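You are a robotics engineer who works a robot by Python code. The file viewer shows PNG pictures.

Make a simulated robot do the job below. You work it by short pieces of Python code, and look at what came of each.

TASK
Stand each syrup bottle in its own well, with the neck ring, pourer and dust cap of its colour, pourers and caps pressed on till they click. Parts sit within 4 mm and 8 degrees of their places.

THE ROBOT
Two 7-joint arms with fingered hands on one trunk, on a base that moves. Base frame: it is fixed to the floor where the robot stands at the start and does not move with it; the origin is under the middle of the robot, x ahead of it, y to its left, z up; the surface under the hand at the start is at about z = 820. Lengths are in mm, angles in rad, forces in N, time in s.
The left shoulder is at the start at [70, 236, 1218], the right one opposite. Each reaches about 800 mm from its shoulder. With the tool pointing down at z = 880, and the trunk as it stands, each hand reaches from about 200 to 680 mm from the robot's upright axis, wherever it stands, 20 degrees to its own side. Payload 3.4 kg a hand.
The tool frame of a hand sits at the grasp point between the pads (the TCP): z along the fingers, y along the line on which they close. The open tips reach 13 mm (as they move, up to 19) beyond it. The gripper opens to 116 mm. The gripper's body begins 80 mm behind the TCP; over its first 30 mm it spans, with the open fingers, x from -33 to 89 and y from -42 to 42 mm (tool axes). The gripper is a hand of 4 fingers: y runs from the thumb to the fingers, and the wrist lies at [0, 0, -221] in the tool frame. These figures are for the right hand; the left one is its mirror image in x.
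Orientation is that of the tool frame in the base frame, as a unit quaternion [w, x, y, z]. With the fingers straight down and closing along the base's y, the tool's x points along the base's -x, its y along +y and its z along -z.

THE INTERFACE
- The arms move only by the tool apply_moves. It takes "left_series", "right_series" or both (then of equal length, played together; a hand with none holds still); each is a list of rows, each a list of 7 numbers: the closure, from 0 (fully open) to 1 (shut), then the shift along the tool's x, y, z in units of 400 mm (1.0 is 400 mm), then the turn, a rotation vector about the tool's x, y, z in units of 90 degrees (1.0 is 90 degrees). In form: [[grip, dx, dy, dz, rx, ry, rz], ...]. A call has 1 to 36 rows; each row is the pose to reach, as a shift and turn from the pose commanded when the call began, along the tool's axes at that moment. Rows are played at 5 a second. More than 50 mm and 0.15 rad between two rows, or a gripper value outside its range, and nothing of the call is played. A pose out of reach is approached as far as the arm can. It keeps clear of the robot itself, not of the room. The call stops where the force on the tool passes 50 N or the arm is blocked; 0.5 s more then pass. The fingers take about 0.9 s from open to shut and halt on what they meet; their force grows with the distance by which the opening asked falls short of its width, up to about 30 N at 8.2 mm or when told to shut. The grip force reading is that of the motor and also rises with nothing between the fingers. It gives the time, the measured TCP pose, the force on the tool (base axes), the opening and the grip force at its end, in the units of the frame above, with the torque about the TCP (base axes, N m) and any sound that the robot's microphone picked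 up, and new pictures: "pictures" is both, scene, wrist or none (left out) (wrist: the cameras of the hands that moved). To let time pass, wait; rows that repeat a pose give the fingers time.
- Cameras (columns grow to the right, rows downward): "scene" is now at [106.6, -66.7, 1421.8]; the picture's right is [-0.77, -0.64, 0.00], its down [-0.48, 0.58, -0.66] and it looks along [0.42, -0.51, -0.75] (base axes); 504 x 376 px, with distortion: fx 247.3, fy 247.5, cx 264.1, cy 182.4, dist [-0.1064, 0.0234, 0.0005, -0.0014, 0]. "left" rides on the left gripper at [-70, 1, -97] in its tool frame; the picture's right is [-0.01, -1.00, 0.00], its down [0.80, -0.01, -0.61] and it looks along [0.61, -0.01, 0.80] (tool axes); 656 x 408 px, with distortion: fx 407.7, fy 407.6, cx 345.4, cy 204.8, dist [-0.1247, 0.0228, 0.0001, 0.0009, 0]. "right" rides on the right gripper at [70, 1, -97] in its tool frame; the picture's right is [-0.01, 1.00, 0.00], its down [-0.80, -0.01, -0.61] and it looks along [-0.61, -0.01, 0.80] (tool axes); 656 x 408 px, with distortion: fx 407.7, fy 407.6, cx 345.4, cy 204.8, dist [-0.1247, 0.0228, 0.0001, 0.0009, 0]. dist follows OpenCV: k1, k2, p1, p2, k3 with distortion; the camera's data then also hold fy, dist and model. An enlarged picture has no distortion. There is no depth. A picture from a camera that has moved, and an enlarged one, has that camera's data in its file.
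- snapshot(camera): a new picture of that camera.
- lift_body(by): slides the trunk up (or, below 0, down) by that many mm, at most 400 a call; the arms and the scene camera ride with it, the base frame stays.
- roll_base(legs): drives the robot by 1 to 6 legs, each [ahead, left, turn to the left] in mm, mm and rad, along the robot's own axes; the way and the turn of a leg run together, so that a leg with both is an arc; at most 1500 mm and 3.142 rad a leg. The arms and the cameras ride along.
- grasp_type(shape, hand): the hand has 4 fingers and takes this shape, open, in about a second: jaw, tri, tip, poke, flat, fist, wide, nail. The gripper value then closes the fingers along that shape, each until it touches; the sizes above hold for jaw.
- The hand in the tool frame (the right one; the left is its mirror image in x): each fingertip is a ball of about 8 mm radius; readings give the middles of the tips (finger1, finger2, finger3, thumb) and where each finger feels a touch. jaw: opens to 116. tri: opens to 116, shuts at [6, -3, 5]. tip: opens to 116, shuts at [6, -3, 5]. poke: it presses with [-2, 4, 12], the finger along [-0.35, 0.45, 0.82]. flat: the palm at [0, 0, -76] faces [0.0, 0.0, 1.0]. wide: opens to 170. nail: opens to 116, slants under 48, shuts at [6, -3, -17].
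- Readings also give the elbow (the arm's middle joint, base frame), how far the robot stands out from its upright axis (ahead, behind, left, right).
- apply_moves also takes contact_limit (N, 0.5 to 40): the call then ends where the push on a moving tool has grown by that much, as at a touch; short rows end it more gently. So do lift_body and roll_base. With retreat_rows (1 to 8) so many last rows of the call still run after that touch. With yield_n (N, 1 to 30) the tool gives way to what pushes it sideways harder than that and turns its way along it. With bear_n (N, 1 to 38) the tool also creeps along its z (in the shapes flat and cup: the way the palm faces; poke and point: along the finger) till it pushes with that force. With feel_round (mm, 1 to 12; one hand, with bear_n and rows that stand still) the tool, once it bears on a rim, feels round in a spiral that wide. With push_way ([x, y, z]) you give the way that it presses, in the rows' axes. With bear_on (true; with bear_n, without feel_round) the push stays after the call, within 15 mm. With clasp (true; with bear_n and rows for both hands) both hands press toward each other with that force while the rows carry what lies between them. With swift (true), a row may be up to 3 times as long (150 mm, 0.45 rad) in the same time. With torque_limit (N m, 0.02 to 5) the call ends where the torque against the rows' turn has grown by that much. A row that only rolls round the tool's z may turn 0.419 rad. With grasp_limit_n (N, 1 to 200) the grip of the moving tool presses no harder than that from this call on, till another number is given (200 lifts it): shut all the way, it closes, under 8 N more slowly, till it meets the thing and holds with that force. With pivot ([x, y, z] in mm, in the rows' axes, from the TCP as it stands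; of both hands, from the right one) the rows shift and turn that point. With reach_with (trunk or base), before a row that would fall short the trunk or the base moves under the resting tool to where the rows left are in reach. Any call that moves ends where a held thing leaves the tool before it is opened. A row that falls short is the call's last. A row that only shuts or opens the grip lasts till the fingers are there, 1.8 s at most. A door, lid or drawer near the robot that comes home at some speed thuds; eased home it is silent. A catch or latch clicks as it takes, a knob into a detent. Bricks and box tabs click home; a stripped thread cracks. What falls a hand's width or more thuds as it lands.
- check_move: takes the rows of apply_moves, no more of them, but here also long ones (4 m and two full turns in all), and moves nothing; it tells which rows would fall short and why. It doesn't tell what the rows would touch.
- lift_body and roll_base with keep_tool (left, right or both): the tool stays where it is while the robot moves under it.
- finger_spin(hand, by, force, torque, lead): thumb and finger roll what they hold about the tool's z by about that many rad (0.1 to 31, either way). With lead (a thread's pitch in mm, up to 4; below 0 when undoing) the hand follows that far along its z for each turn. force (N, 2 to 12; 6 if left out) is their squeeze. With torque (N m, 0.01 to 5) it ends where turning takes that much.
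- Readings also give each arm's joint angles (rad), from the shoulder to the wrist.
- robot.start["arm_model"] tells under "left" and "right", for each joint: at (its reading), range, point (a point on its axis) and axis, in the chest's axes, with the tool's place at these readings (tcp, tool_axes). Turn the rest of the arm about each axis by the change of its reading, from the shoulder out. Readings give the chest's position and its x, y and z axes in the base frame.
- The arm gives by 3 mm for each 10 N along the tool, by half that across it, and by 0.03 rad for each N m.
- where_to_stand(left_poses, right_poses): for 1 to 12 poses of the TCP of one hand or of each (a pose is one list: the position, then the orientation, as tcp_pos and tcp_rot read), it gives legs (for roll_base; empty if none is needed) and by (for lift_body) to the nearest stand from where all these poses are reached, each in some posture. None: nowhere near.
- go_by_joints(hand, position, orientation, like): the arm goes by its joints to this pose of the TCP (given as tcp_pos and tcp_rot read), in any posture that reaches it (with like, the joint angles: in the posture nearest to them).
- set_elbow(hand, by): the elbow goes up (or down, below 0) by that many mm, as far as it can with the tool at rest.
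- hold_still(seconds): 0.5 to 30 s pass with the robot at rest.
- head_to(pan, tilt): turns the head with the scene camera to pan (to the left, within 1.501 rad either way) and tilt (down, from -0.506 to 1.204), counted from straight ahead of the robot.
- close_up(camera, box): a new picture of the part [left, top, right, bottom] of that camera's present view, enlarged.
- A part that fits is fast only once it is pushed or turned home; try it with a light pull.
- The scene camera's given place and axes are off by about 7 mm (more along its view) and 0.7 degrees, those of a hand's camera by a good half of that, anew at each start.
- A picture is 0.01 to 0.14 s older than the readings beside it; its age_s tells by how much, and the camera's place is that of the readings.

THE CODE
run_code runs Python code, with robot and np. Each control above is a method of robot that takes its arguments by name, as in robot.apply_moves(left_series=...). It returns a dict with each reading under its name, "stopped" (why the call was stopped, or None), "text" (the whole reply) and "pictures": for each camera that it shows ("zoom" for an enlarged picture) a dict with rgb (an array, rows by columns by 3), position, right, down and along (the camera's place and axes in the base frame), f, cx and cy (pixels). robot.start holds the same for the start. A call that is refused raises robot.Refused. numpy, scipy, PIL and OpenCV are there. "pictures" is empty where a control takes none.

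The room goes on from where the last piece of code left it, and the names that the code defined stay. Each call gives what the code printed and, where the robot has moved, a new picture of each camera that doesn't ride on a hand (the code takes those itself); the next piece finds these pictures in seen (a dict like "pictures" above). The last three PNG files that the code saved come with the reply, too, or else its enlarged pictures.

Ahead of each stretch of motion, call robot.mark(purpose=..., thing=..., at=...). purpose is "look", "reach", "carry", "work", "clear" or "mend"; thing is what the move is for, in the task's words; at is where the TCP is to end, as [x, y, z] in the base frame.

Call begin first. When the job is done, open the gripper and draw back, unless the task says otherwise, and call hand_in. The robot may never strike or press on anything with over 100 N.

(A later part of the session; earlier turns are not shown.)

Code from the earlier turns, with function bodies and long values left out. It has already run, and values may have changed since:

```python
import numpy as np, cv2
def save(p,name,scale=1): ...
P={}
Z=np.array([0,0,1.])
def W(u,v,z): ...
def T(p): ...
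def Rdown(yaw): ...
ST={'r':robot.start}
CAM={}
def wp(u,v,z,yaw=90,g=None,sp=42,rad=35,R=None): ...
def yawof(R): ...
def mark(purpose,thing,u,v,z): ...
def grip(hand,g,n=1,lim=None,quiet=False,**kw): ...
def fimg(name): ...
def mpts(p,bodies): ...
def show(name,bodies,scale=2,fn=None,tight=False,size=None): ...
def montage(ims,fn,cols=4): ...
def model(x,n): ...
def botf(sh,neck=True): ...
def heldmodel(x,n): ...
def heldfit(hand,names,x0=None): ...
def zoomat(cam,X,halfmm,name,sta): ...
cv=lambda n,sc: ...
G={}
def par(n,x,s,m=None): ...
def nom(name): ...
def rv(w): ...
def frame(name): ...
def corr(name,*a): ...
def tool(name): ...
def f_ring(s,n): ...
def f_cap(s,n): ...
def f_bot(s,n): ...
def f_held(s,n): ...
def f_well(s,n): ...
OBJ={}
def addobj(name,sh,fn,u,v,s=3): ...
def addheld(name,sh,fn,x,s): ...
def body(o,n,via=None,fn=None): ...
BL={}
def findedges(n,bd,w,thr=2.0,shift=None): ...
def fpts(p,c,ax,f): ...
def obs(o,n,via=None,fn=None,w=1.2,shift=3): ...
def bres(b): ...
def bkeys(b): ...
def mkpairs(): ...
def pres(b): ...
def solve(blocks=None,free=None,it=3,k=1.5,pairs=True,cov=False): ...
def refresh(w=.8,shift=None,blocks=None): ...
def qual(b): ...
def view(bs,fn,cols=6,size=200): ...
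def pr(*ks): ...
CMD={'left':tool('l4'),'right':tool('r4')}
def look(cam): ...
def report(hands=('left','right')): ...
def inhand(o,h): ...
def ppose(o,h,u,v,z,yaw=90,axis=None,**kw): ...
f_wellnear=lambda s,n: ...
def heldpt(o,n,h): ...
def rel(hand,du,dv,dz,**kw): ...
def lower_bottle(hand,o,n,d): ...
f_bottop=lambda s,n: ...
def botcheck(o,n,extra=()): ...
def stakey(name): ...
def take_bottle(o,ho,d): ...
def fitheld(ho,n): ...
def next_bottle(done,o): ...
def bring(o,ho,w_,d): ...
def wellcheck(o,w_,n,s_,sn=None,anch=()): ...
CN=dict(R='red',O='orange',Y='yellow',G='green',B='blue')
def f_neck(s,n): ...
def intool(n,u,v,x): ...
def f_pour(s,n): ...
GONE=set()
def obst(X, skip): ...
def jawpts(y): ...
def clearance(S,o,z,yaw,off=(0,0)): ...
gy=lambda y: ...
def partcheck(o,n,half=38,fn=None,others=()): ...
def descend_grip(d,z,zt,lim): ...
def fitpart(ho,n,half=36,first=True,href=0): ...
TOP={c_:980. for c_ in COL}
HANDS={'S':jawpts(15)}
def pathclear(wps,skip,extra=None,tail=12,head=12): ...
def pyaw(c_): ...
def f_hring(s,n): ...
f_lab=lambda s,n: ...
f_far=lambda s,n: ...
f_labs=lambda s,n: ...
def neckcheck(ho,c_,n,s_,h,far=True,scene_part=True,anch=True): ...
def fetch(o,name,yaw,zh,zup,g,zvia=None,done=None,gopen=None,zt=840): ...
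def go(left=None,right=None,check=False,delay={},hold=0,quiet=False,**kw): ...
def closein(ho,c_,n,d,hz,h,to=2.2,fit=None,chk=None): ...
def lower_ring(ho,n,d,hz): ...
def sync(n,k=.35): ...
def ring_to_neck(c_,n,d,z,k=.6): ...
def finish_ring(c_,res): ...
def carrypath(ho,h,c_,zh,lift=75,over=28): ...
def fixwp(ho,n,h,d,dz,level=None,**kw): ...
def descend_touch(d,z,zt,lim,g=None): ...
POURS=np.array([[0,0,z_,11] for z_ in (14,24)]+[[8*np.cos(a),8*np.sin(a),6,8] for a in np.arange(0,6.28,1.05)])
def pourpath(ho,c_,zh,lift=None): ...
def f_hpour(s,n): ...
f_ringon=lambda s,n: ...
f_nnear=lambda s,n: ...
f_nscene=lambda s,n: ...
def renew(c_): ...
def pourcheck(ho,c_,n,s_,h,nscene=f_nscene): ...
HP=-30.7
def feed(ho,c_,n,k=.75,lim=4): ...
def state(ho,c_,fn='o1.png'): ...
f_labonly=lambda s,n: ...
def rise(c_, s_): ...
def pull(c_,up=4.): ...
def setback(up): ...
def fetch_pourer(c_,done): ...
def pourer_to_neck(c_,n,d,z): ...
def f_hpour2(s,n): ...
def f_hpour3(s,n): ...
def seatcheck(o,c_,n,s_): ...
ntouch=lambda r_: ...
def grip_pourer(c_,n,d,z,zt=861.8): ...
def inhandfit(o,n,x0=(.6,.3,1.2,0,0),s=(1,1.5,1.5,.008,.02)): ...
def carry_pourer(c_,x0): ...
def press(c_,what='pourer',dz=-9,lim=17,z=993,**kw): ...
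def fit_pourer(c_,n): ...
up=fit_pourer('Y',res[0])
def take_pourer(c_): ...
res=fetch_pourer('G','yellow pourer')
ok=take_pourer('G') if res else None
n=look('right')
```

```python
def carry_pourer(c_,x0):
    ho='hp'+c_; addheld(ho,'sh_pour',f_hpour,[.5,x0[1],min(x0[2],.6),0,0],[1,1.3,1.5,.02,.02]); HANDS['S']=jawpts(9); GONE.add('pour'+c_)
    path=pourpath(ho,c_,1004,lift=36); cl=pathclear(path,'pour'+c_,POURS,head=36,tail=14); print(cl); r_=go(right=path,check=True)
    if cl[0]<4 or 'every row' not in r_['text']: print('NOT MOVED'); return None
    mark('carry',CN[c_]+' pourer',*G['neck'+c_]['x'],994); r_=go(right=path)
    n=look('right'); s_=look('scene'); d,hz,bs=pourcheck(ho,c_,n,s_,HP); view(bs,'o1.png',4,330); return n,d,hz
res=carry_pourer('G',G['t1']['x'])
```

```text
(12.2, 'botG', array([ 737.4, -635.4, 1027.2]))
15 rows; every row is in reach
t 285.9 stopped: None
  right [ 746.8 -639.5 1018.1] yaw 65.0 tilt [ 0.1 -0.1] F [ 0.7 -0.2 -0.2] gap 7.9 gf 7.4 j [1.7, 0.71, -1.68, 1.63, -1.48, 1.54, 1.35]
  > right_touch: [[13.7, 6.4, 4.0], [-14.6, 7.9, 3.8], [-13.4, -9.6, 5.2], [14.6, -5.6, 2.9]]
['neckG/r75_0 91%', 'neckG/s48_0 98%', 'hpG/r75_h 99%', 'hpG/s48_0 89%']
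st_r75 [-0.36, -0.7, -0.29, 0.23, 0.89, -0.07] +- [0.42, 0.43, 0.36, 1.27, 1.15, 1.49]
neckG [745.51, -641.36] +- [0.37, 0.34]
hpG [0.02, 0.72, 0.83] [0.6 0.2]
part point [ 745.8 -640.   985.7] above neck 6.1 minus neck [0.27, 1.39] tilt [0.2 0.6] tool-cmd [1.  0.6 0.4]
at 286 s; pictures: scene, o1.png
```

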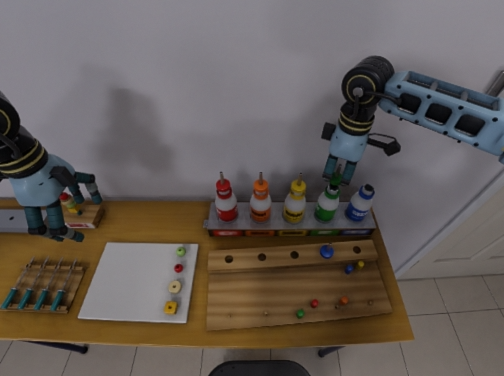

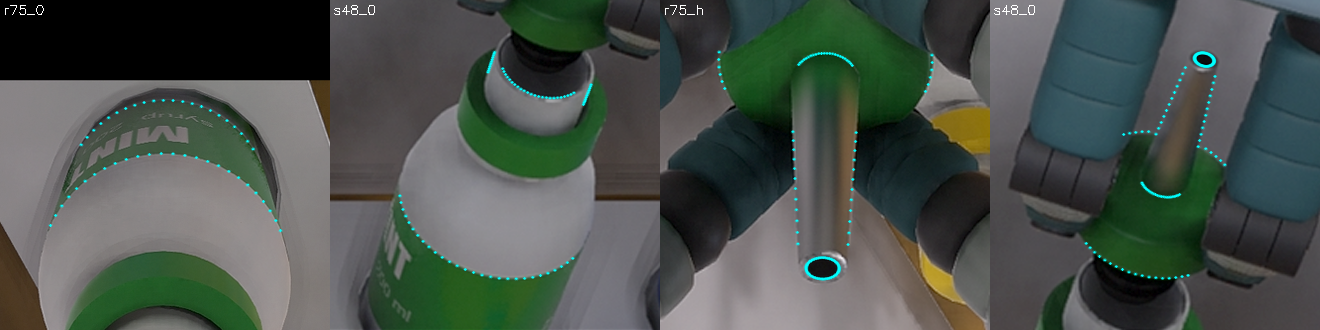

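```python
up=fit_pourer('G',res[0])
```

```text
t 289.6 stopped: stopped in row 15 (right hand): the force on the tool changed by as much as was asked; the commanded pose now lies on the row's line, as far along as the tool got
  right [ 745.5 -641.3  995.1] yaw 65.0 tilt [ 0.1 -0.1] F [0.3 0.2 1.3] gap 8.0 gf 7.1 j [1.66, 0.72, -1.7, 1.64, -1.51, 1.5, 1.35]
  > right_touch: [[14.2, 6.2, 3.0], [-13.3, 7.7, 4.3], [-14.5, -9.2, 4.7], [15.6, -5.1, 2.8]]
  > stopped in row 15 (right hand): the force on the tool changed by as much as was asked; the commanded pose now lies on the row's line, as far along as the tool got
['neckG/r77_0 91%', 'neckG/s49_0 100%', 'hpG_r77/r77_h 96%', 'hpG_r77/s49_0 92%']
st_r77 [0.86, 0.25, -0.21, 0.55, -0.52, -0.04] +- [0.59, 0.6, 0.36, 1.28, 1.19, 1.49]
neckG [745.38, -641.67] +- [0.59, 0.55]
hpG_r77 [0.16, 0.58, 0.48] [0.2 0.3]
part point [ 745.1 -641.8  980.9] above neck 1.3 minus neck [-0.23, -0.09] tilt [0.2 0.2] tool-cmd [ 0.5 -0.2 -0.6]
t 291.7 stopped: None
  right [ 744.2 -640.4  992.5] yaw 65.0 tilt [ 0.4 -0.2] F [ 0.  -1.4 17.1] gap 7.8 gf 9.7 j [1.66, 0.72, -1.7, 1.64, -1.52, 1.49, 1.35]
  > right_touch: [[15.1, 5.6, 3.9], [-13.7, 7.1, 3.1], [-13.4, -7.6, 4.0], [15.5, -4.2, 4.4]]
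  > heard: snap
['neckG/r78_0 93%', 'neckG/s50_0 100%', 'hpG_r78/r78_h 94%', 'hpG_r78/s50_0 92%']
st_r78 [0.17, -0.91, 0.06, 0.27, 0.22, -0.14] +- [0.59, 0.6, 0.35, 1.26, 1.19, 1.49]
neckG [744.94, -640.96] +- [0.59, 0.55]
hpG_r78 [0.18, -0.09, -0.74] [-0.   0.1]
part point [ 745.1 -640.9  979.6] above neck -0.0 minus neck [0.17, 0.06] tilt [-0.3  0. ] tool-cmd [-0.3  0.9  5.9]
pull: bottle rose by 1.9 mm (np.float64(0.04196532689286414), 'tmp/s51_b 100%') (np.float64(1.896480903727479), 'tmp/s52_b 100%') F [ 0.4  0.  -0.7] heard None touches 4
at 293 s; pictures: scene, o1.png
```

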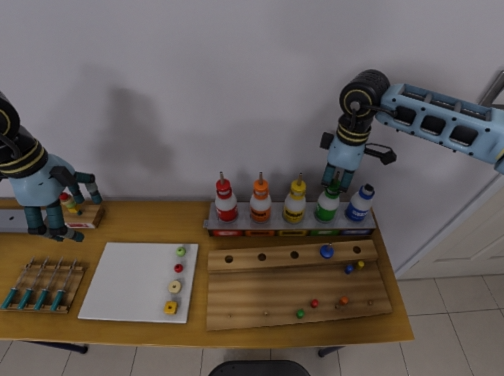

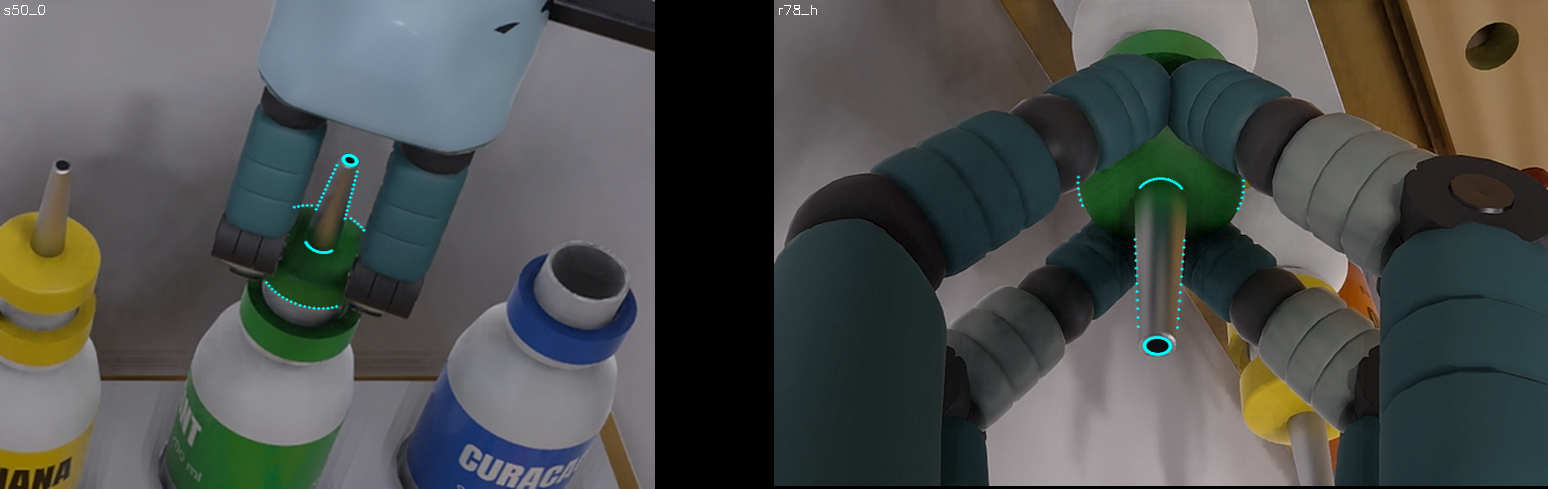

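```python
setback(up); TOP['G']=1028.5
res=fetch_pourer('B','green pourer')
if res:
    n,d,z=res; z=CMD['right'][0][2]; zt=861.6; dd=(d-[.4,0])*.5
    go(right=[rel('right',-dd[0],-dd[1],-(z-zt)*.4,sp=5,rad=0,g=gy(21)),rel('right',-dd[0],-dd[1],zt+2.5-z,sp=5,rad=0),rel('right',-dd[0],-dd[1],zt-z,sp=1.2)],contact_limit=2)
    r_=grip('right',1,n=7,lim=7); n=look('right'); inhandfit('t1',n); show(n+'_h',[body('t1',n)],1.3,'o3.png'); res=None
    if ntouch(r_)==4 and r_['right_finger_force']>5 and G['t1']['x'][2]<1.3: res=carry_pourer('B',G['t1']['x'])
```

```text
(12.3, 'botG', array([ 745.3, -641.6, 1027.5]))
13 rows; every row is in reach
t 298.8 stopped: None
  right [ 642.5 -634.5  889.3] yaw 93.9 tilt [-0.  -0.3] F [-0.5 -0.2 -0.5] gap 29.8 gf 0.0 j [1.46, 0.87, -1.8, 2.02, -1.78, 1.33, 1.12]
['pourB/r80_0 94%']
st_r80 [-0.6, -0.08, -0.57, -0.17, 0.34, 0.07] +- [0.3, 0.34, 0.37, 1.4, 1.36, 1.49]
tool [ 643.8 -633.8  888.6] minus part [-0.5  1. ] tool-cmd [-0.5  1.  -1.4] tilt [-0.1 -0.2]
t 300.7 stopped: None
  right [ 643.5 -634.8  862. ] yaw 93.9 tilt [-0.  -0.3] F [-0.1 -0.3  1.6] gap 26.5 gf 0.1 j [1.43, 0.84, -1.85, 1.98, -1.82, 1.26, 1.12]
  > right_touch: [-, [-21.4, 23.0, 13.6], [-20.7, -21.9, 14.0], -]
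t 302.4 stopped: None
  right [ 644.7 -633.3  861.3] yaw 93.9 tilt [-0.  -0.3] F [ 0.7 -0.   0.9] gap 10.0 gf 7.0 j [1.43, 0.84, -1.85, 1.98, -1.82, 1.26, 1.12]
  > right_mean force: [-0.03, -0.03, 1.58]
  > right_touch: [[14.4, 6.8, 6.1], [-14.5, 8.0, 4.0], [-13.7, -8.4, 6.2], [14.2, -7.0, 4.5]]
tips [[18.8, 8.3, 3.0], [-19.5, 10.9, 4.1], [-18.6, -9.5, 3.0], [19.5, -10.2, 3.2]]
t1 [0.6, 0.31, 0.16] tilt deg [-0.  -0.5] ['t1/r81_h 100%']
(12.2, 'botB', array([ 734.9, -720. , 1027.2]))
16 rows; every row is in reach
t 306.8 stopped: None
  right [ 741.6 -724.6 1016.2] yaw 55.5 tilt [ 0.2 -0.1] F [-0.1 -0.2 -0.9] gap 10.0 gf 6.5 j [1.67, 0.94, -1.64, 1.68, -1.52, 1.57, 1.34]
  > right_touch: [[13.8, 7.3, 6.5], [-15.0, 6.9, 3.8], [-14.1, -7.8, 6.9], [13.5, -6.5, 3.4]]
['neckB/r82_0 93%', 'neckB/s53_0 97%', 'hpB/r82_h 100%', 'hpB/s53_0 93%']
st_r82 [0.77, -0.55, 0.13, -0.1, -0.06, -0.13] +- [0.58, 0.62, 0.35, 1.28, 1.14, 1.49]
neckB [742.93, -726.0] +- [0.59, 0.56]
hpB [0.38, 0.22, 0.45] [ 0.3 -0.3]
part point [ 741.6 -725.2  984.5] above neck 4.9 minus neck [-1.32, 0.84] tilt [-0.2  0.4] tool-cmd [-1.1  0.3 -1.2]
at 307 s; pictures: scene, o2.png, o3.png, o1.png
```

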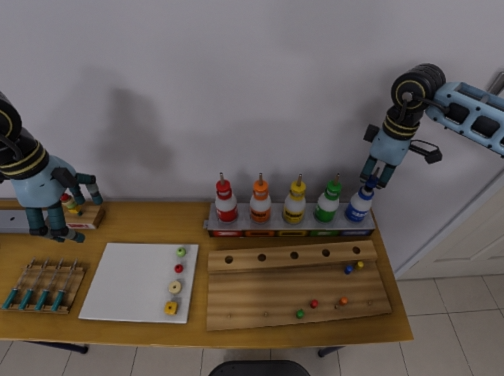

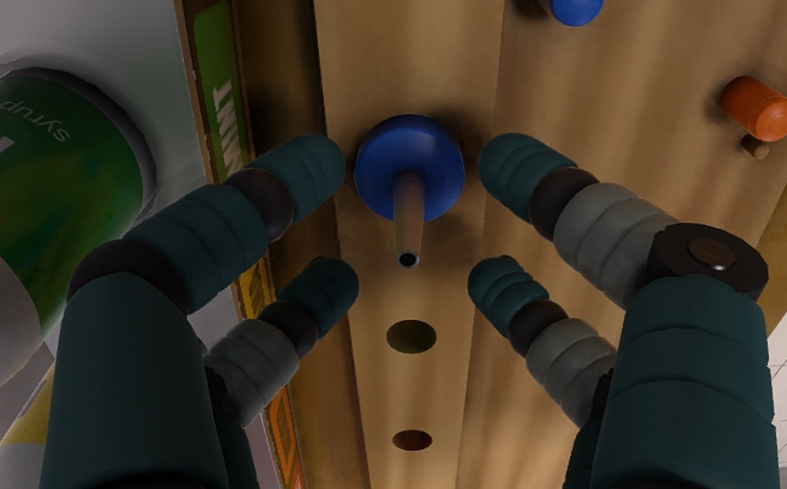

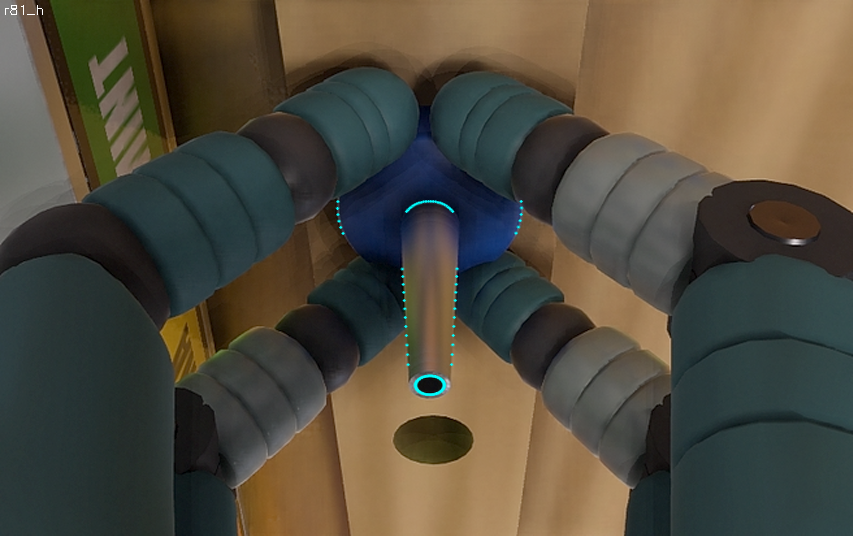

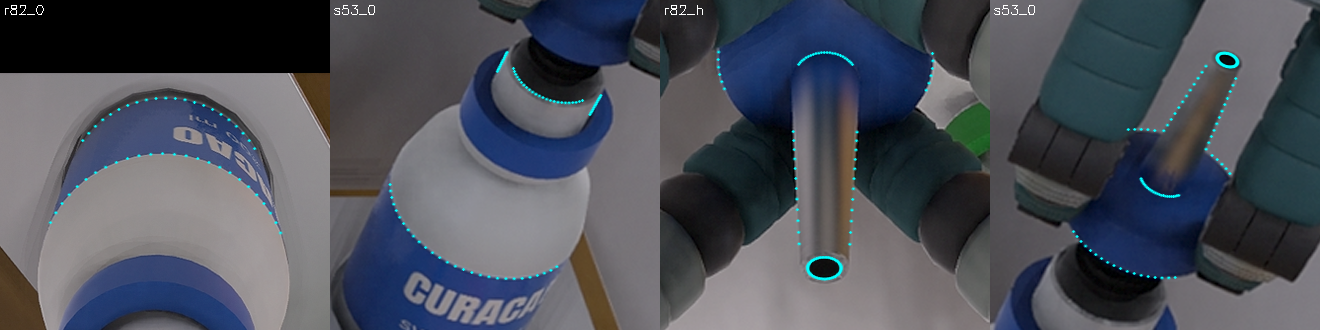

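```python
up=fit_pourer('B',res[0])
```

```text
t 310.2 stopped: stopped in row 14 (right hand): the force on the tool changed by as much as was asked; the commanded pose now lies on the row's line, as far along as the tool got
  right [ 743.2 -724.9  995. ] yaw 55.5 tilt [ 0.2 -0.1] F [-0.  -0.5  0.7] gap 10.0 gf 7.1 j [1.63, 0.93, -1.66, 1.67, -1.54, 1.52, 1.34]
  > right_touch: [[14.3, 6.6, 7.6], [-13.7, 7.6, 4.1], [-14.4, -8.1, 8.0], [14.5, -6.4, 3.2]]
  > stopped in row 14 (right hand): the force on the tool changed by as much as was asked; the commanded pose now lies on the row's line, as far along as the tool got
['neckB/r84_0 93%', 'neckB/s54_0 100%', 'hpB_r84/r84_h 99%', 'hpB_r84/s54_0 93%']
st_r84 [0.08, -0.29, -0.9, 0.39, -0.42, -0.05] +- [0.59, 0.62, 0.34, 1.28, 1.16, 1.49]
neckB [743.15, -725.7] +- [0.59, 0.57]
hpB_r84 [0.25, 0.07, 0.53] [0.4 0. ]
part point [ 743.1 -725.2  981.1] above neck 1.4 minus neck [0.0, 0.5] tilt [0.1 0.3] tool-cmd [-0.7  0.8 -0.8]
t 312.2 stopped: None
  right [ 741.3 -722.9  992.3] yaw 55.3 tilt [ 0.4 -0.1] F [-0.2 -1.4 17.1] gap 10.1 gf 10.1 j [1.62, 0.93, -1.66, 1.66, -1.55, 1.52, 1.34]
  > right_touch: [[13.9, 6.8, 9.5], [-14.2, 6.9, 2.9], [-14.2, -8.8, 9.4], [14.5, -6.4, 2.9]]
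  > heard: snap
['neckB/r85_0 95%', 'neckB/s55_0 100%', 'hpB_r85/r85_h 100%', 'hpB_r85/s55_0 95%']
st_r85 [0.72, -0.61, 0.28, 0.8, -1.44, -0.13] +- [0.59, 0.62, 0.34, 1.29, 1.17, 1.49]
neckB [742.89, -725.15] +- [0.59, 0.57]
hpB_r85 [0.29, -0.34, -0.15] [0.6 0.2]
part point [ 742.9 -724.9  979.8] above neck 0.2 minus neck [0.01, 0.24] tilt [0.  0.3] tool-cmd [-1.3  1.3  6.3]
pull: bottle rose by 4.5 mm (np.float64(0.48923868787926494), 'tmp/s56_b 100%') (np.float64(5.009248423138388), 'tmp/s57_b 100%') F [ 0.   0.5 -0.3] heard None touches 4
at 314 s; pictures: scene, o1.png
```

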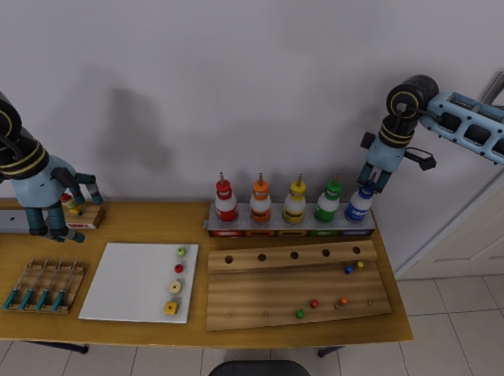

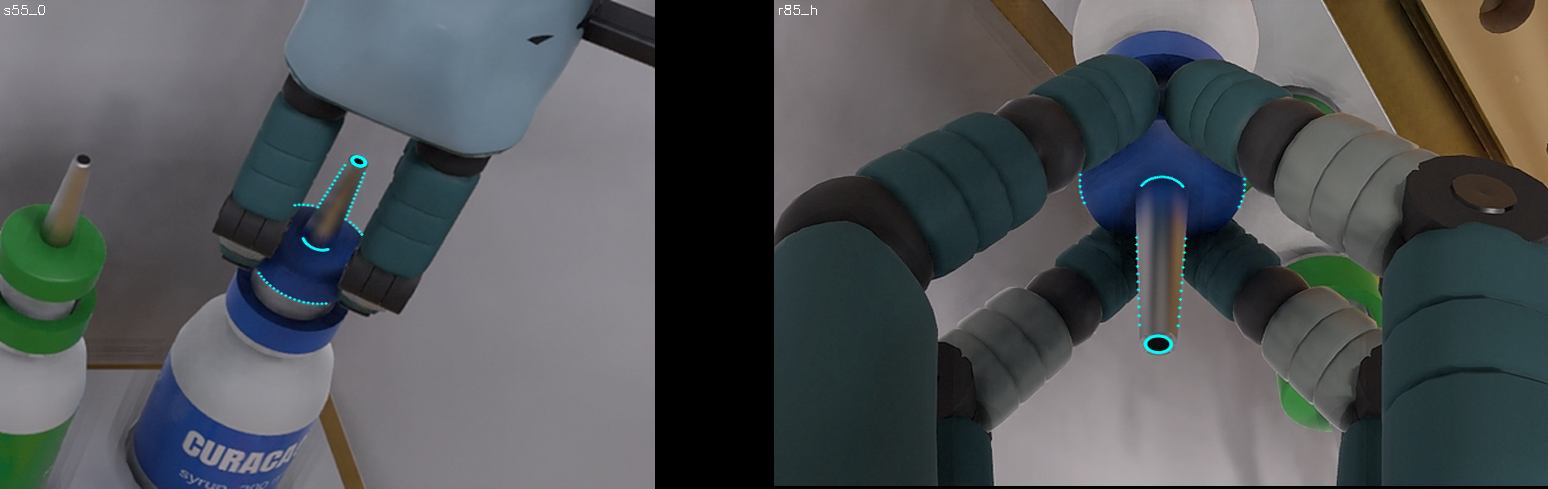

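```python
GONE0=set(GONE)
for c_ in 'BYOGR':
    L_=[(round(float(a[0]),1),yw,a[1]) for yw in range(-5,236,5) for a in [min(clearance(jawpts(y),'cap'+c_,847,yw,(18.5,0)) for y in (9,15,21))]]
    print(c_,[(a,b_) for a,b_,k in L_ if a>1.0]); print('  best',sorted(L_,reverse=True)[:3]); GONE.add('cap'+c_)
GONE.clear(); GONE.update(GONE0)
montage([show('r8_0',[body('capB','r8_0')],tight=True,size=450),show('r14',[body('capB','r14')],tight=True,size=450),show('r41_h',[body('capY','r41_h')],tight=True,size=450)],'o1.png',3)
```

```text
B []
  best [(0.7, 165, 'capY849'), (0.5, 160, 'step'), (-1.4, 155, 'step')]
Y [(1.7, 185)]
  best [(1.7, 185, 'step'), (0.8, 180, 'step'), (-0.4, 190, 'step')]
O [(2.9, -5), (1.9, 0), (1.4, 60), (2.3, 65), (3.3, 70), (4.4, 75), (5.5, 80), (6.6, 85), (7.4, 90), (8.1, 95), (8.8, 100), (8.9, 105), (8.8, 110), (8.9, 115), (7.0, 120), (5.7, 125), (5.3, 130), (5.8, 135), (7.0, 140), (9.0, 145), (8.3, 150), (7.6, 155), (6.9, 160), (5.8, 165), (4.7, 170), (3.6, 175), (2.6, 180), (1.7, 185)]
  best [(9.0, 145, 'peg3'), (8.9, 115, 'capR849'), (8.9, 105, 'peg3')]
G [(1.8, 0), (1.3, 5), (1.4, 125), (1.9, 130), (2.4, 135), (2.9, 140), (3.4, 145), (3.9, 150), (3.7, 155), (3.2, 160), (2.7, 165), (2.2, 170), (1.7, 175), (1.2, 180)]
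  best [(3.9, 150, 'peg2'), (3.7, 155, 'peg2'), (3.4, 145, 'peg2')]
R [(5.9, -5), (4.6, 0), (3.5, 5), (2.6, 10), (2.0, 15), (1.8, 20), (1.9, 25), (2.3, 30), (3.0, 35), (4.1, 40), (5.3, 45), (6.7, 50), (8.3, 55), (8.9, 60), (6.8, 65), (5.0, 70), (3.7, 75), (2.4, 80), (1.4, 85), (1.5, 110), (1.4, 115), (1.4, 140), (2.5, 145), (3.7, 150), (5.0, 155), (6.8, 160), (8.9, 165), (8.2, 170), (6.7, 175), (5.3, 180), (4.0, 185), (3.0, 190), (2.3, 195), (1.8, 200), (1.8, 205), (2.0, 210), (2.6, 215), (3.5, 220), (2.0, 225)]
  best [(8.9, 165, 'peg2'), (8.9, 60, 'peg2'), (8.3, 55, 'peg2')]
at 314 s; pictures: o1.png
```

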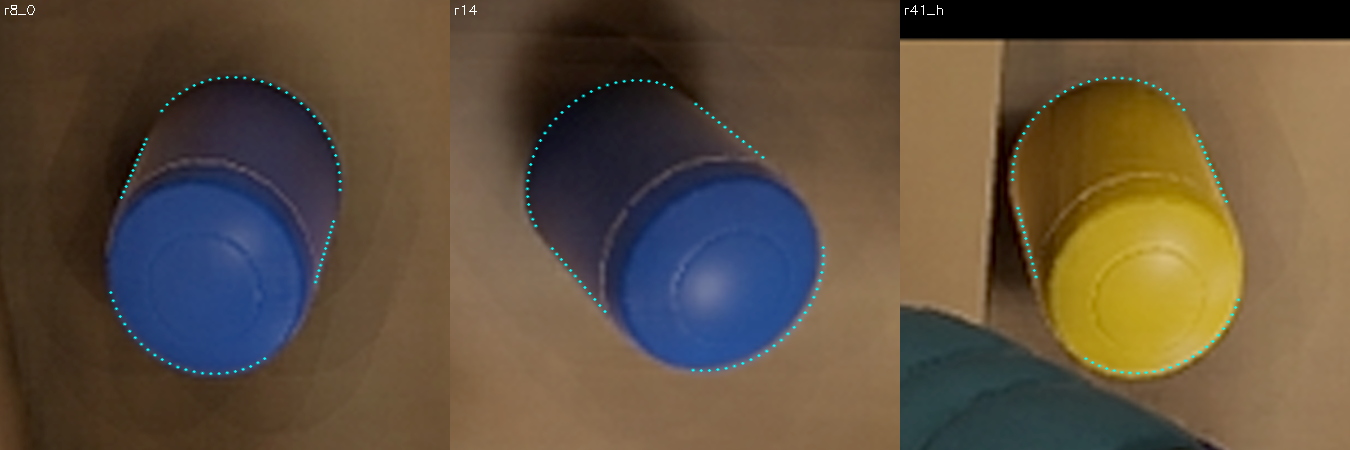

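```python
PIN=np.array([18.8,.6,0])
def capwp(x,z,yaw,**kw):
    t=T(W(x[0],x[1],z)-Rdown(np.radians(yaw))@PIN); return wp(t[0],t[1],z,yaw,**kw)
def capcheck(c_,n):
    o='cap'+c_; zoomat('right',body(o,n)[0]+12*Z,32,n+'_0',n); obs(o,n+'_0',w=.8,shift=3); bs=[BL[(o,n+'_0')]]
    solve(it=1); refresh(.5,blocks=bs); solve(it=1); print([qual(b) for b in bs]); pr('st_'+n)
    t,R=tool(n); d=T(t+R@PIN)[:2]-G[o]['x']; print('tool',T(t),'pinch minus cap',np.round(d,2),'in tool axes',(R.T@W(*d,0))[:2],'tool-cmd',T(t-CMD['right'][0])); show(n+'_0',[body(o,n)],1.3,'o2.png'); return d,T(t)[2]
def fetch_cap(c_,yaw,done,zup=1068,y=21,zh=872,gopen=23):
    HANDS['S']=jawpts(22); t=T(CMD['right'][0]); x=G['cap'+c_]['x']; y0=yawof(CMD['right'][1])
    path=[wp(t[0],t[1],zup,R=CMD['right'][1],sp=28,rad=25),wp(650,t[1]+.45*(x[1]-t[1]),1035,y0+.4*(yaw-y0),rad=40),capwp(x,920,yaw,g=gy(y),rad=25),capwp(x,zh+8,yaw,sp=20,rad=4),capwp(x,zh,yaw,sp=5)]
    cl=pathclear(path,'cap'+c_,head=30,tail=0); print(cl); r_=go(right=path,check=True)
    if cl[0]<6 or 'every row' not in r_['text']: print('NOT MOVED'); return None
    mark('clear',done,t[0],t[1],zup); grip('right',gy(gopen),quiet=True)
    mark('reach',CN[c_]+' dust cap',*T(path[-1]['p'])[:2],847); go(right=path); print(ST['r']['right_fingertips']); n=look('right'); return (n,)+capcheck(c_,n)
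setback(up); TOP['B']=1028.5
res=fetch_cap('O',100,'blue pourer')
```

```text
(12.0, 'botB', array([ 744. , -725.8, 1022.5]))
15 rows; every row is in reach
t 319.0 stopped: None
  right [ 527.8 -639.4  870.9] yaw 100.1 tilt [ 0.1 -0.4] F [ 0.5 -0.2  0.1] gap 26.5 gf 0.0 j [1.38, 1.04, -1.91, 2.42, -2.03, 1.33, 1.28]
[[19.2, 20.8, 5.0], [-18.4, 21.2, 5.1], [-18.4, -21.3, 4.3], [18.0, -21.8, 5.1]]
['capO/r87_0 98%']
st_r87 [1.31, -0.28, -0.68, -0.12, -0.46, -0.15] +- [0.3, 0.35, 0.5, 1.46, 1.45, 1.5]
tool [ 528.4 -640.3  870.4] pinch minus cap [ 0.4 -0. ] in tool axes [ 0.1 -0.4] tool-cmd [ 0.3 -0.  -1.6]
at 319 s; pictures: scene, o2.png
```

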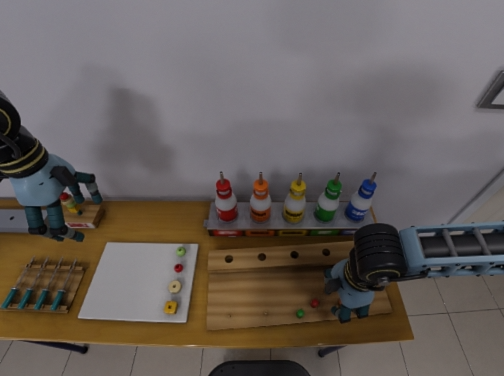

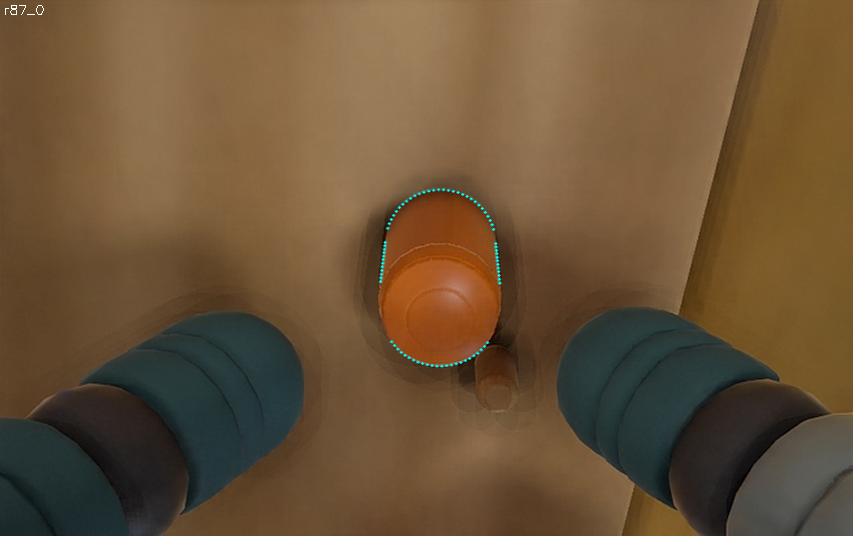

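```python
def f_hcap(s,n):
    if CAM[n]=='scene': return [('c',0,s[1],-75,75),('s',1,7,s[1],s[1]),('c',s[4],s[3],130,230)]
    return [('c',0,s[1],-55,55),('c',s[4],s[3],125,235),('c',s[2],s[1],-45,45)]
def down_to_cap(c_,n,d,z,zt=845.5,k=.6,y=19):
    z=CMD['right'][0][2]-.7; dd=d*k if np.linalg.norm(d)>.7 else d*0
    go(right=[rel('right',-dd[0],-dd[1],-(z-zt)*.3,sp=5,rad=0,g=gy(y)),rel('right',-dd[0],-dd[1],zt+3-z,sp=5,rad=0),rel('right',-dd[0],-dd[1],zt-z,sp=2)],contact_limit=1.5)
    n=look('right'); return (n,)+capcheck(c_,n)
n,d,z=down_to_cap('O',*res)
if np.linalg.norm(d)<1.3:
    r_=grip('right',1,lim=6); n=look('right'); zoomat('right',body('capO',n)[0]+12*Z,32,n+'_0',n); show(n+'_0',[body('capO',n)],1.3,'o1.png'); save(P[n],'o3.png',1.3)
```

```text
t 320.8 stopped: None
  right [ 527.2 -639.8  845. ] yaw 100.0 tilt [ 0.2 -0.2] F [-1.  -0.9  0.7] gap 22.9 gf 0.0 j [1.33, 1.01, -1.94, 2.37, -2.1, 1.28, 1.29]
['capO/r88_0 100%']
st_r88 [-0.3, 0.19, -1.23, -0.02, 0.08, 0.04] +- [0.28, 0.33, 0.42, 1.47, 1.46, 1.5]
tool [ 528.3 -639.6  845.2] pinch minus cap [0.2 0.6] in tool axes [-0.6 -0.3] tool-cmd [ 0.2  0.6 -1. ]
t 322.0 stopped: None
  right [ 527.1 -639.9  844.9] yaw 100.0 tilt [ 0.2 -0.2] F [-0.2 -0.4  0.9] gap 9.4 gf 4.2 j [1.33, 1.01, -1.94, 2.37, -2.1, 1.29, 1.29]
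  > right_mean force: [0.05, -0.29, 0.17]
tips [[19.4, 14.6, 4.9], [-19.6, 6.7, 4.8], [-19.3, -6.9, 5.2], [17.7, -16.4, 4.0]]
at 322 s; pictures: scene, o2.png, o1.png, o3.png
```

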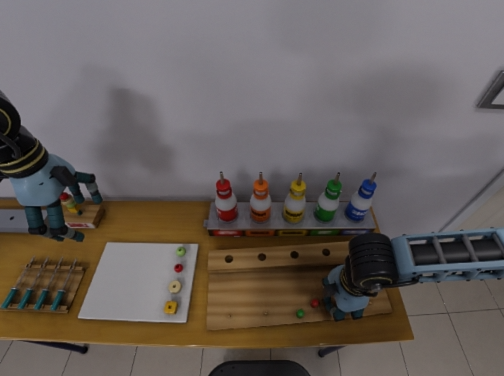

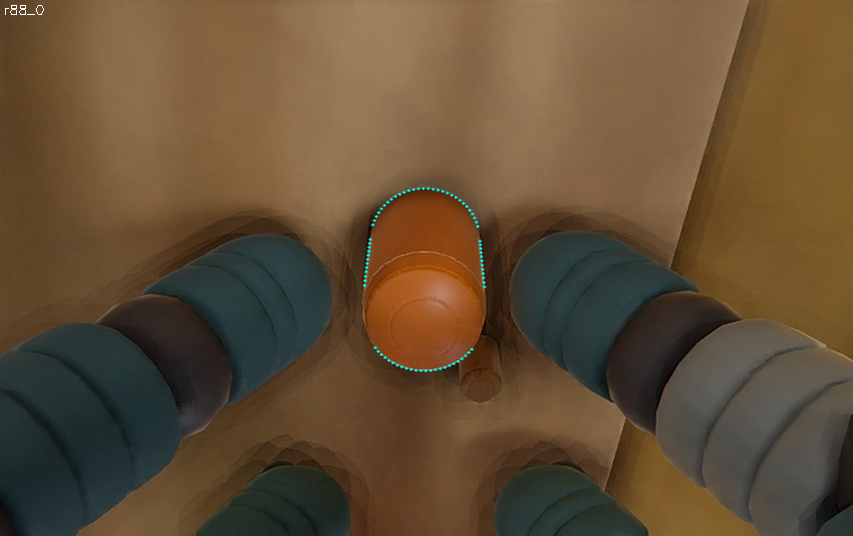

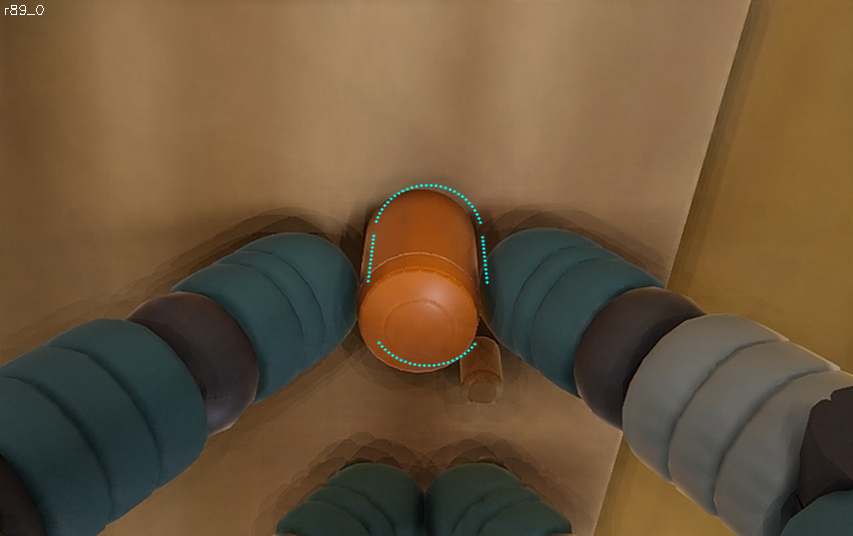

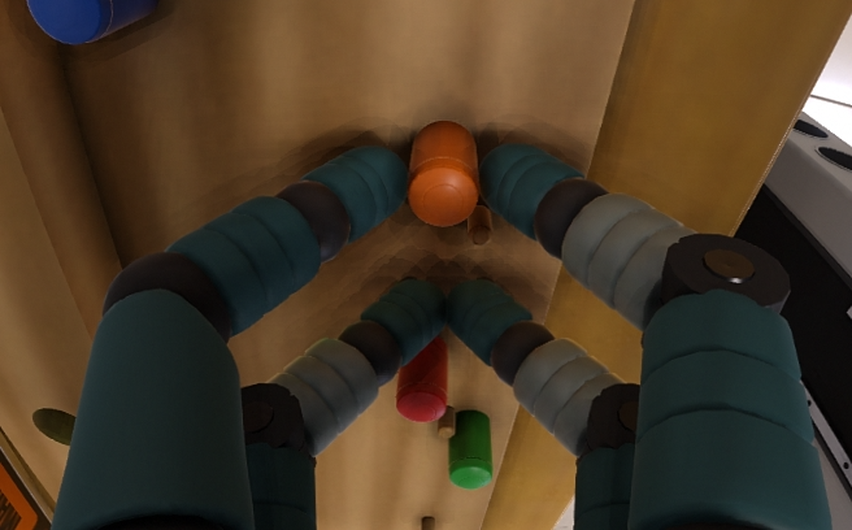

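```python
r_=grip('right',1,n=3,lim=10); n=look('right'); zoomat('right',body('capO',n)[0]+12*Z,32,n+'_0',n); show(n+'_0',[body('capO',n)],1.3,'o1.png')
```

```text
t 322.9 stopped: None
  right [ 527.1 -639.9  844.9] yaw 100.0 tilt [ 0.2 -0.2] F [0.3 0.5 0.8] gap 8.4 gf 9.9 j [1.33, 1.01, -1.94, 2.37, -2.1, 1.28, 1.29]
  > right_mean force: [-0.12, -0.11, -0.4]
  > right_touch: [[19.1, 6.1, 4.0], -, -, [17.8, -7.9, 4.2]]
tips [[19.4, 10.5, 4.8], [-18.6, 5.8, 4.1], [-18.6, -4.8, 4.2], [19.2, -13.8, 4.2]]
at 323 s; pictures: scene, o1.png
```

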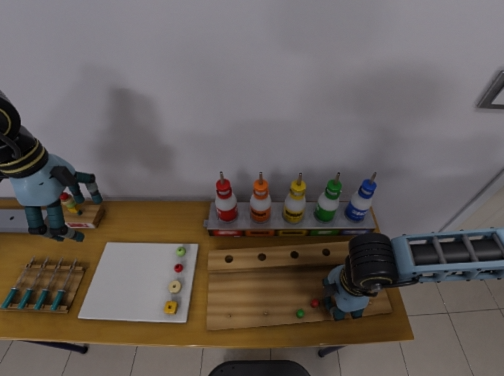

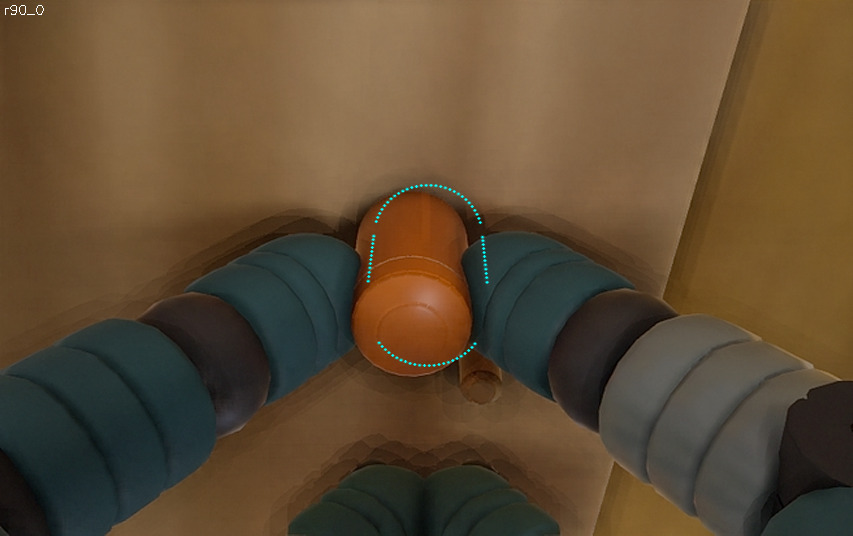

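```python
def capfit(o,n,x0,s=(1,1.5,1,.04,.03)):
    addheld(o,'sh_cap',f_hcap,x0,s); bs=fitpart(o,n,half=30,href=12); BL.pop((o,n+'_h')); return bs
capfit('t3',n,[18.7,-.8,19,0,0])
mark('carry','orange dust cap',*G['neckO']['x'],1030)
r_=go(right=[rel('right',0,0,18,sp=10)],hold=1); print(r_['right_fingertips'])
n=look('right'); capfit('t3',n,G['t3']['x']); show(n+'_h',[body('t3',n)],1.5,'o1.png')
```

```text
t3 [17.87, -0.79, 20.32] tilt deg [ 2.9 -0.5] ['t3/r90_h 98%']
t 324.0 stopped: None
  right [ 526.1 -640.5  863.2] yaw 100.0 tilt [ 0.2 -0.2] F [-0.2  0.6 -0.5] gap 8.4 gf 9.9 j [1.36, 1.03, -1.91, 2.41, -2.05, 1.32, 1.29]
  > right_touch: [[18.6, 6.1, 4.1], -, -, [17.3, -7.8, 3.7]]
[[19.4, 10.5, 4.8], [-18.6, 5.8, 4.1], [-18.6, -4.8, 4.2], [19.1, -13.1, 4.4]]
t3 [17.14, -0.67, 21.58] tilt deg [ 3.4 -0.5] ['t3/r91_h 100%']
at 324 s; pictures: scene, o1.png
```

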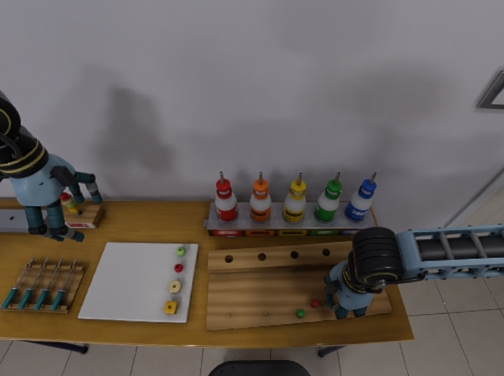

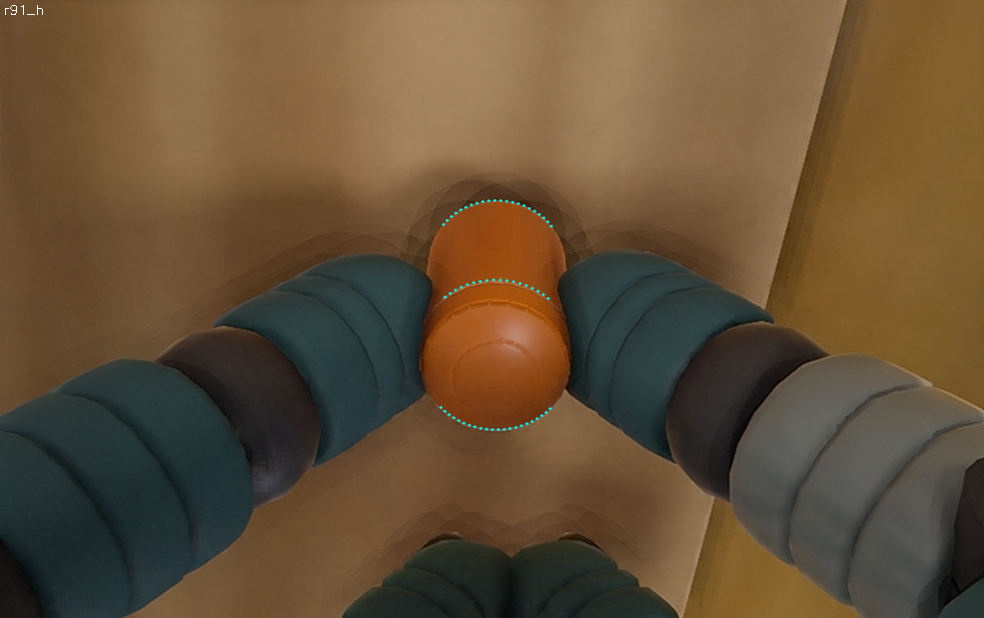

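```python
f_cap2=lambda s,n:f_cap(s,n)+[('c',s[2],s[1],-45,45)]
for k in (('capO','r87_0'),('capO','r88_0')): obs(*k,fn=f_cap2,w=.6,shift=None)
solve(it=1); refresh(.4,blocks=[BL[('capO','r87_0')],BL[('capO','r88_0')]]); solve(it=1); pr('sh_cap'); capfit('t3',n,[18.7,-.8,19,0,0],s=(1,1.5,.7,.03,.03))
CAPS=np.array([[18.6,0,z_,7.5] for z_ in (2,12)])
def cyaw(c_): return pyaw(c_)-45
def carry_cap(c_,x0,lift=40,head=5):
    ho='hc'+c_; addheld(ho,'sh_cap',f_hcap,[18.6,x0[1],np.clip(x0[2],18,20.5),0,0],[1,1.3,1.5,.05,.03]); HANDS['S']=jawpts(10); GONE.add('cap'+c_)
    t=T(CMD['right'][0]); x=G['neck'+c_]['x']; yw=cyaw(c_); y0=yawof(CMD['right'][1])%360; dv=np.clip(t[1]-x[1],-60,60)*.3; xs=x+[-.7,.5*np.sign(dv)]
    path=[rel('right',0,0,lift,sp=25,rad=15),wp(630,t[1]+.5*(x[1]-t[1]),1020,y0+.6*(yw-y0),rad=50),ppose(ho,0,x[0]-28,x[1]+dv,1056,yw,rad=25),ppose(ho,0,xs[0],xs[1],1041,yw,sp=20,rad=5),ppose(ho,0,xs[0],xs[1],1034,yw,sp=4)]
    cl=pathclear(path,'cap'+c_,CAPS,head=head,tail=14); print(cl); r_=go(right=path,check=True)
    if cl[0]<4 or 'every row' not in r_['text']: print('NOT MOVED'); return None
    mark('carry',CN[c_]+' dust cap',*T(path[-1]['p'])[:2],1030); go(right=path)
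    return look('right'),look('scene')
res=carry_cap('O',G['t3']['x'])
if res:
    n,s_=res; zoomat('right',heldpt('hcO',n,-5)[0],34,n+'_h',n); zoomat('scene',W(744,-471,1022),40,s_+'_0',s_)
    par('spO',list(G['neckO']['x'])+[G['sh_neck']['x'][0]+12.8,0,0],[2,2,.4,.005,.005]); OBJ['spO']=dict(sh='sh_pour',fn=f_pour,kind='free')
    show(n+'_h',[body('hcO',n),body('spO',n)],1.5,'o1.png'); show(s_+'_0',[body('hcO',s_,via=n),body('spO',s_)],2,'o2.png')
```

```text
sh_cap [825.74, 7.44, 18.62, 6.87, 21.96] +- [0.34, 0.02, 0.21, 0.06, 0.15]
t3 [19.28, -0.64, 18.27] tilt deg [ 0.6 -0.5] ['t3/r91_h 100%']
(16.0, 'botO', array([ 747.7, -463.3, 1063.8]))
15 rows; every row is in reach
t 327.9 stopped: None
  right [ 754.1 -454.5 1049.4] yaw 45.0 tilt [-0.  -0.2] F [0.1 0.3 0.5] gap 8.4 gf 9.9 j [1.69, 0.13, -1.56, 1.2, -1.48, 1.64, 1.86]
  > right_touch: [[19.1, 5.5, 3.8], -, -, [17.4, -8.5, 4.2]]
at 328 s; pictures: scene, o1.png, o2.png
```

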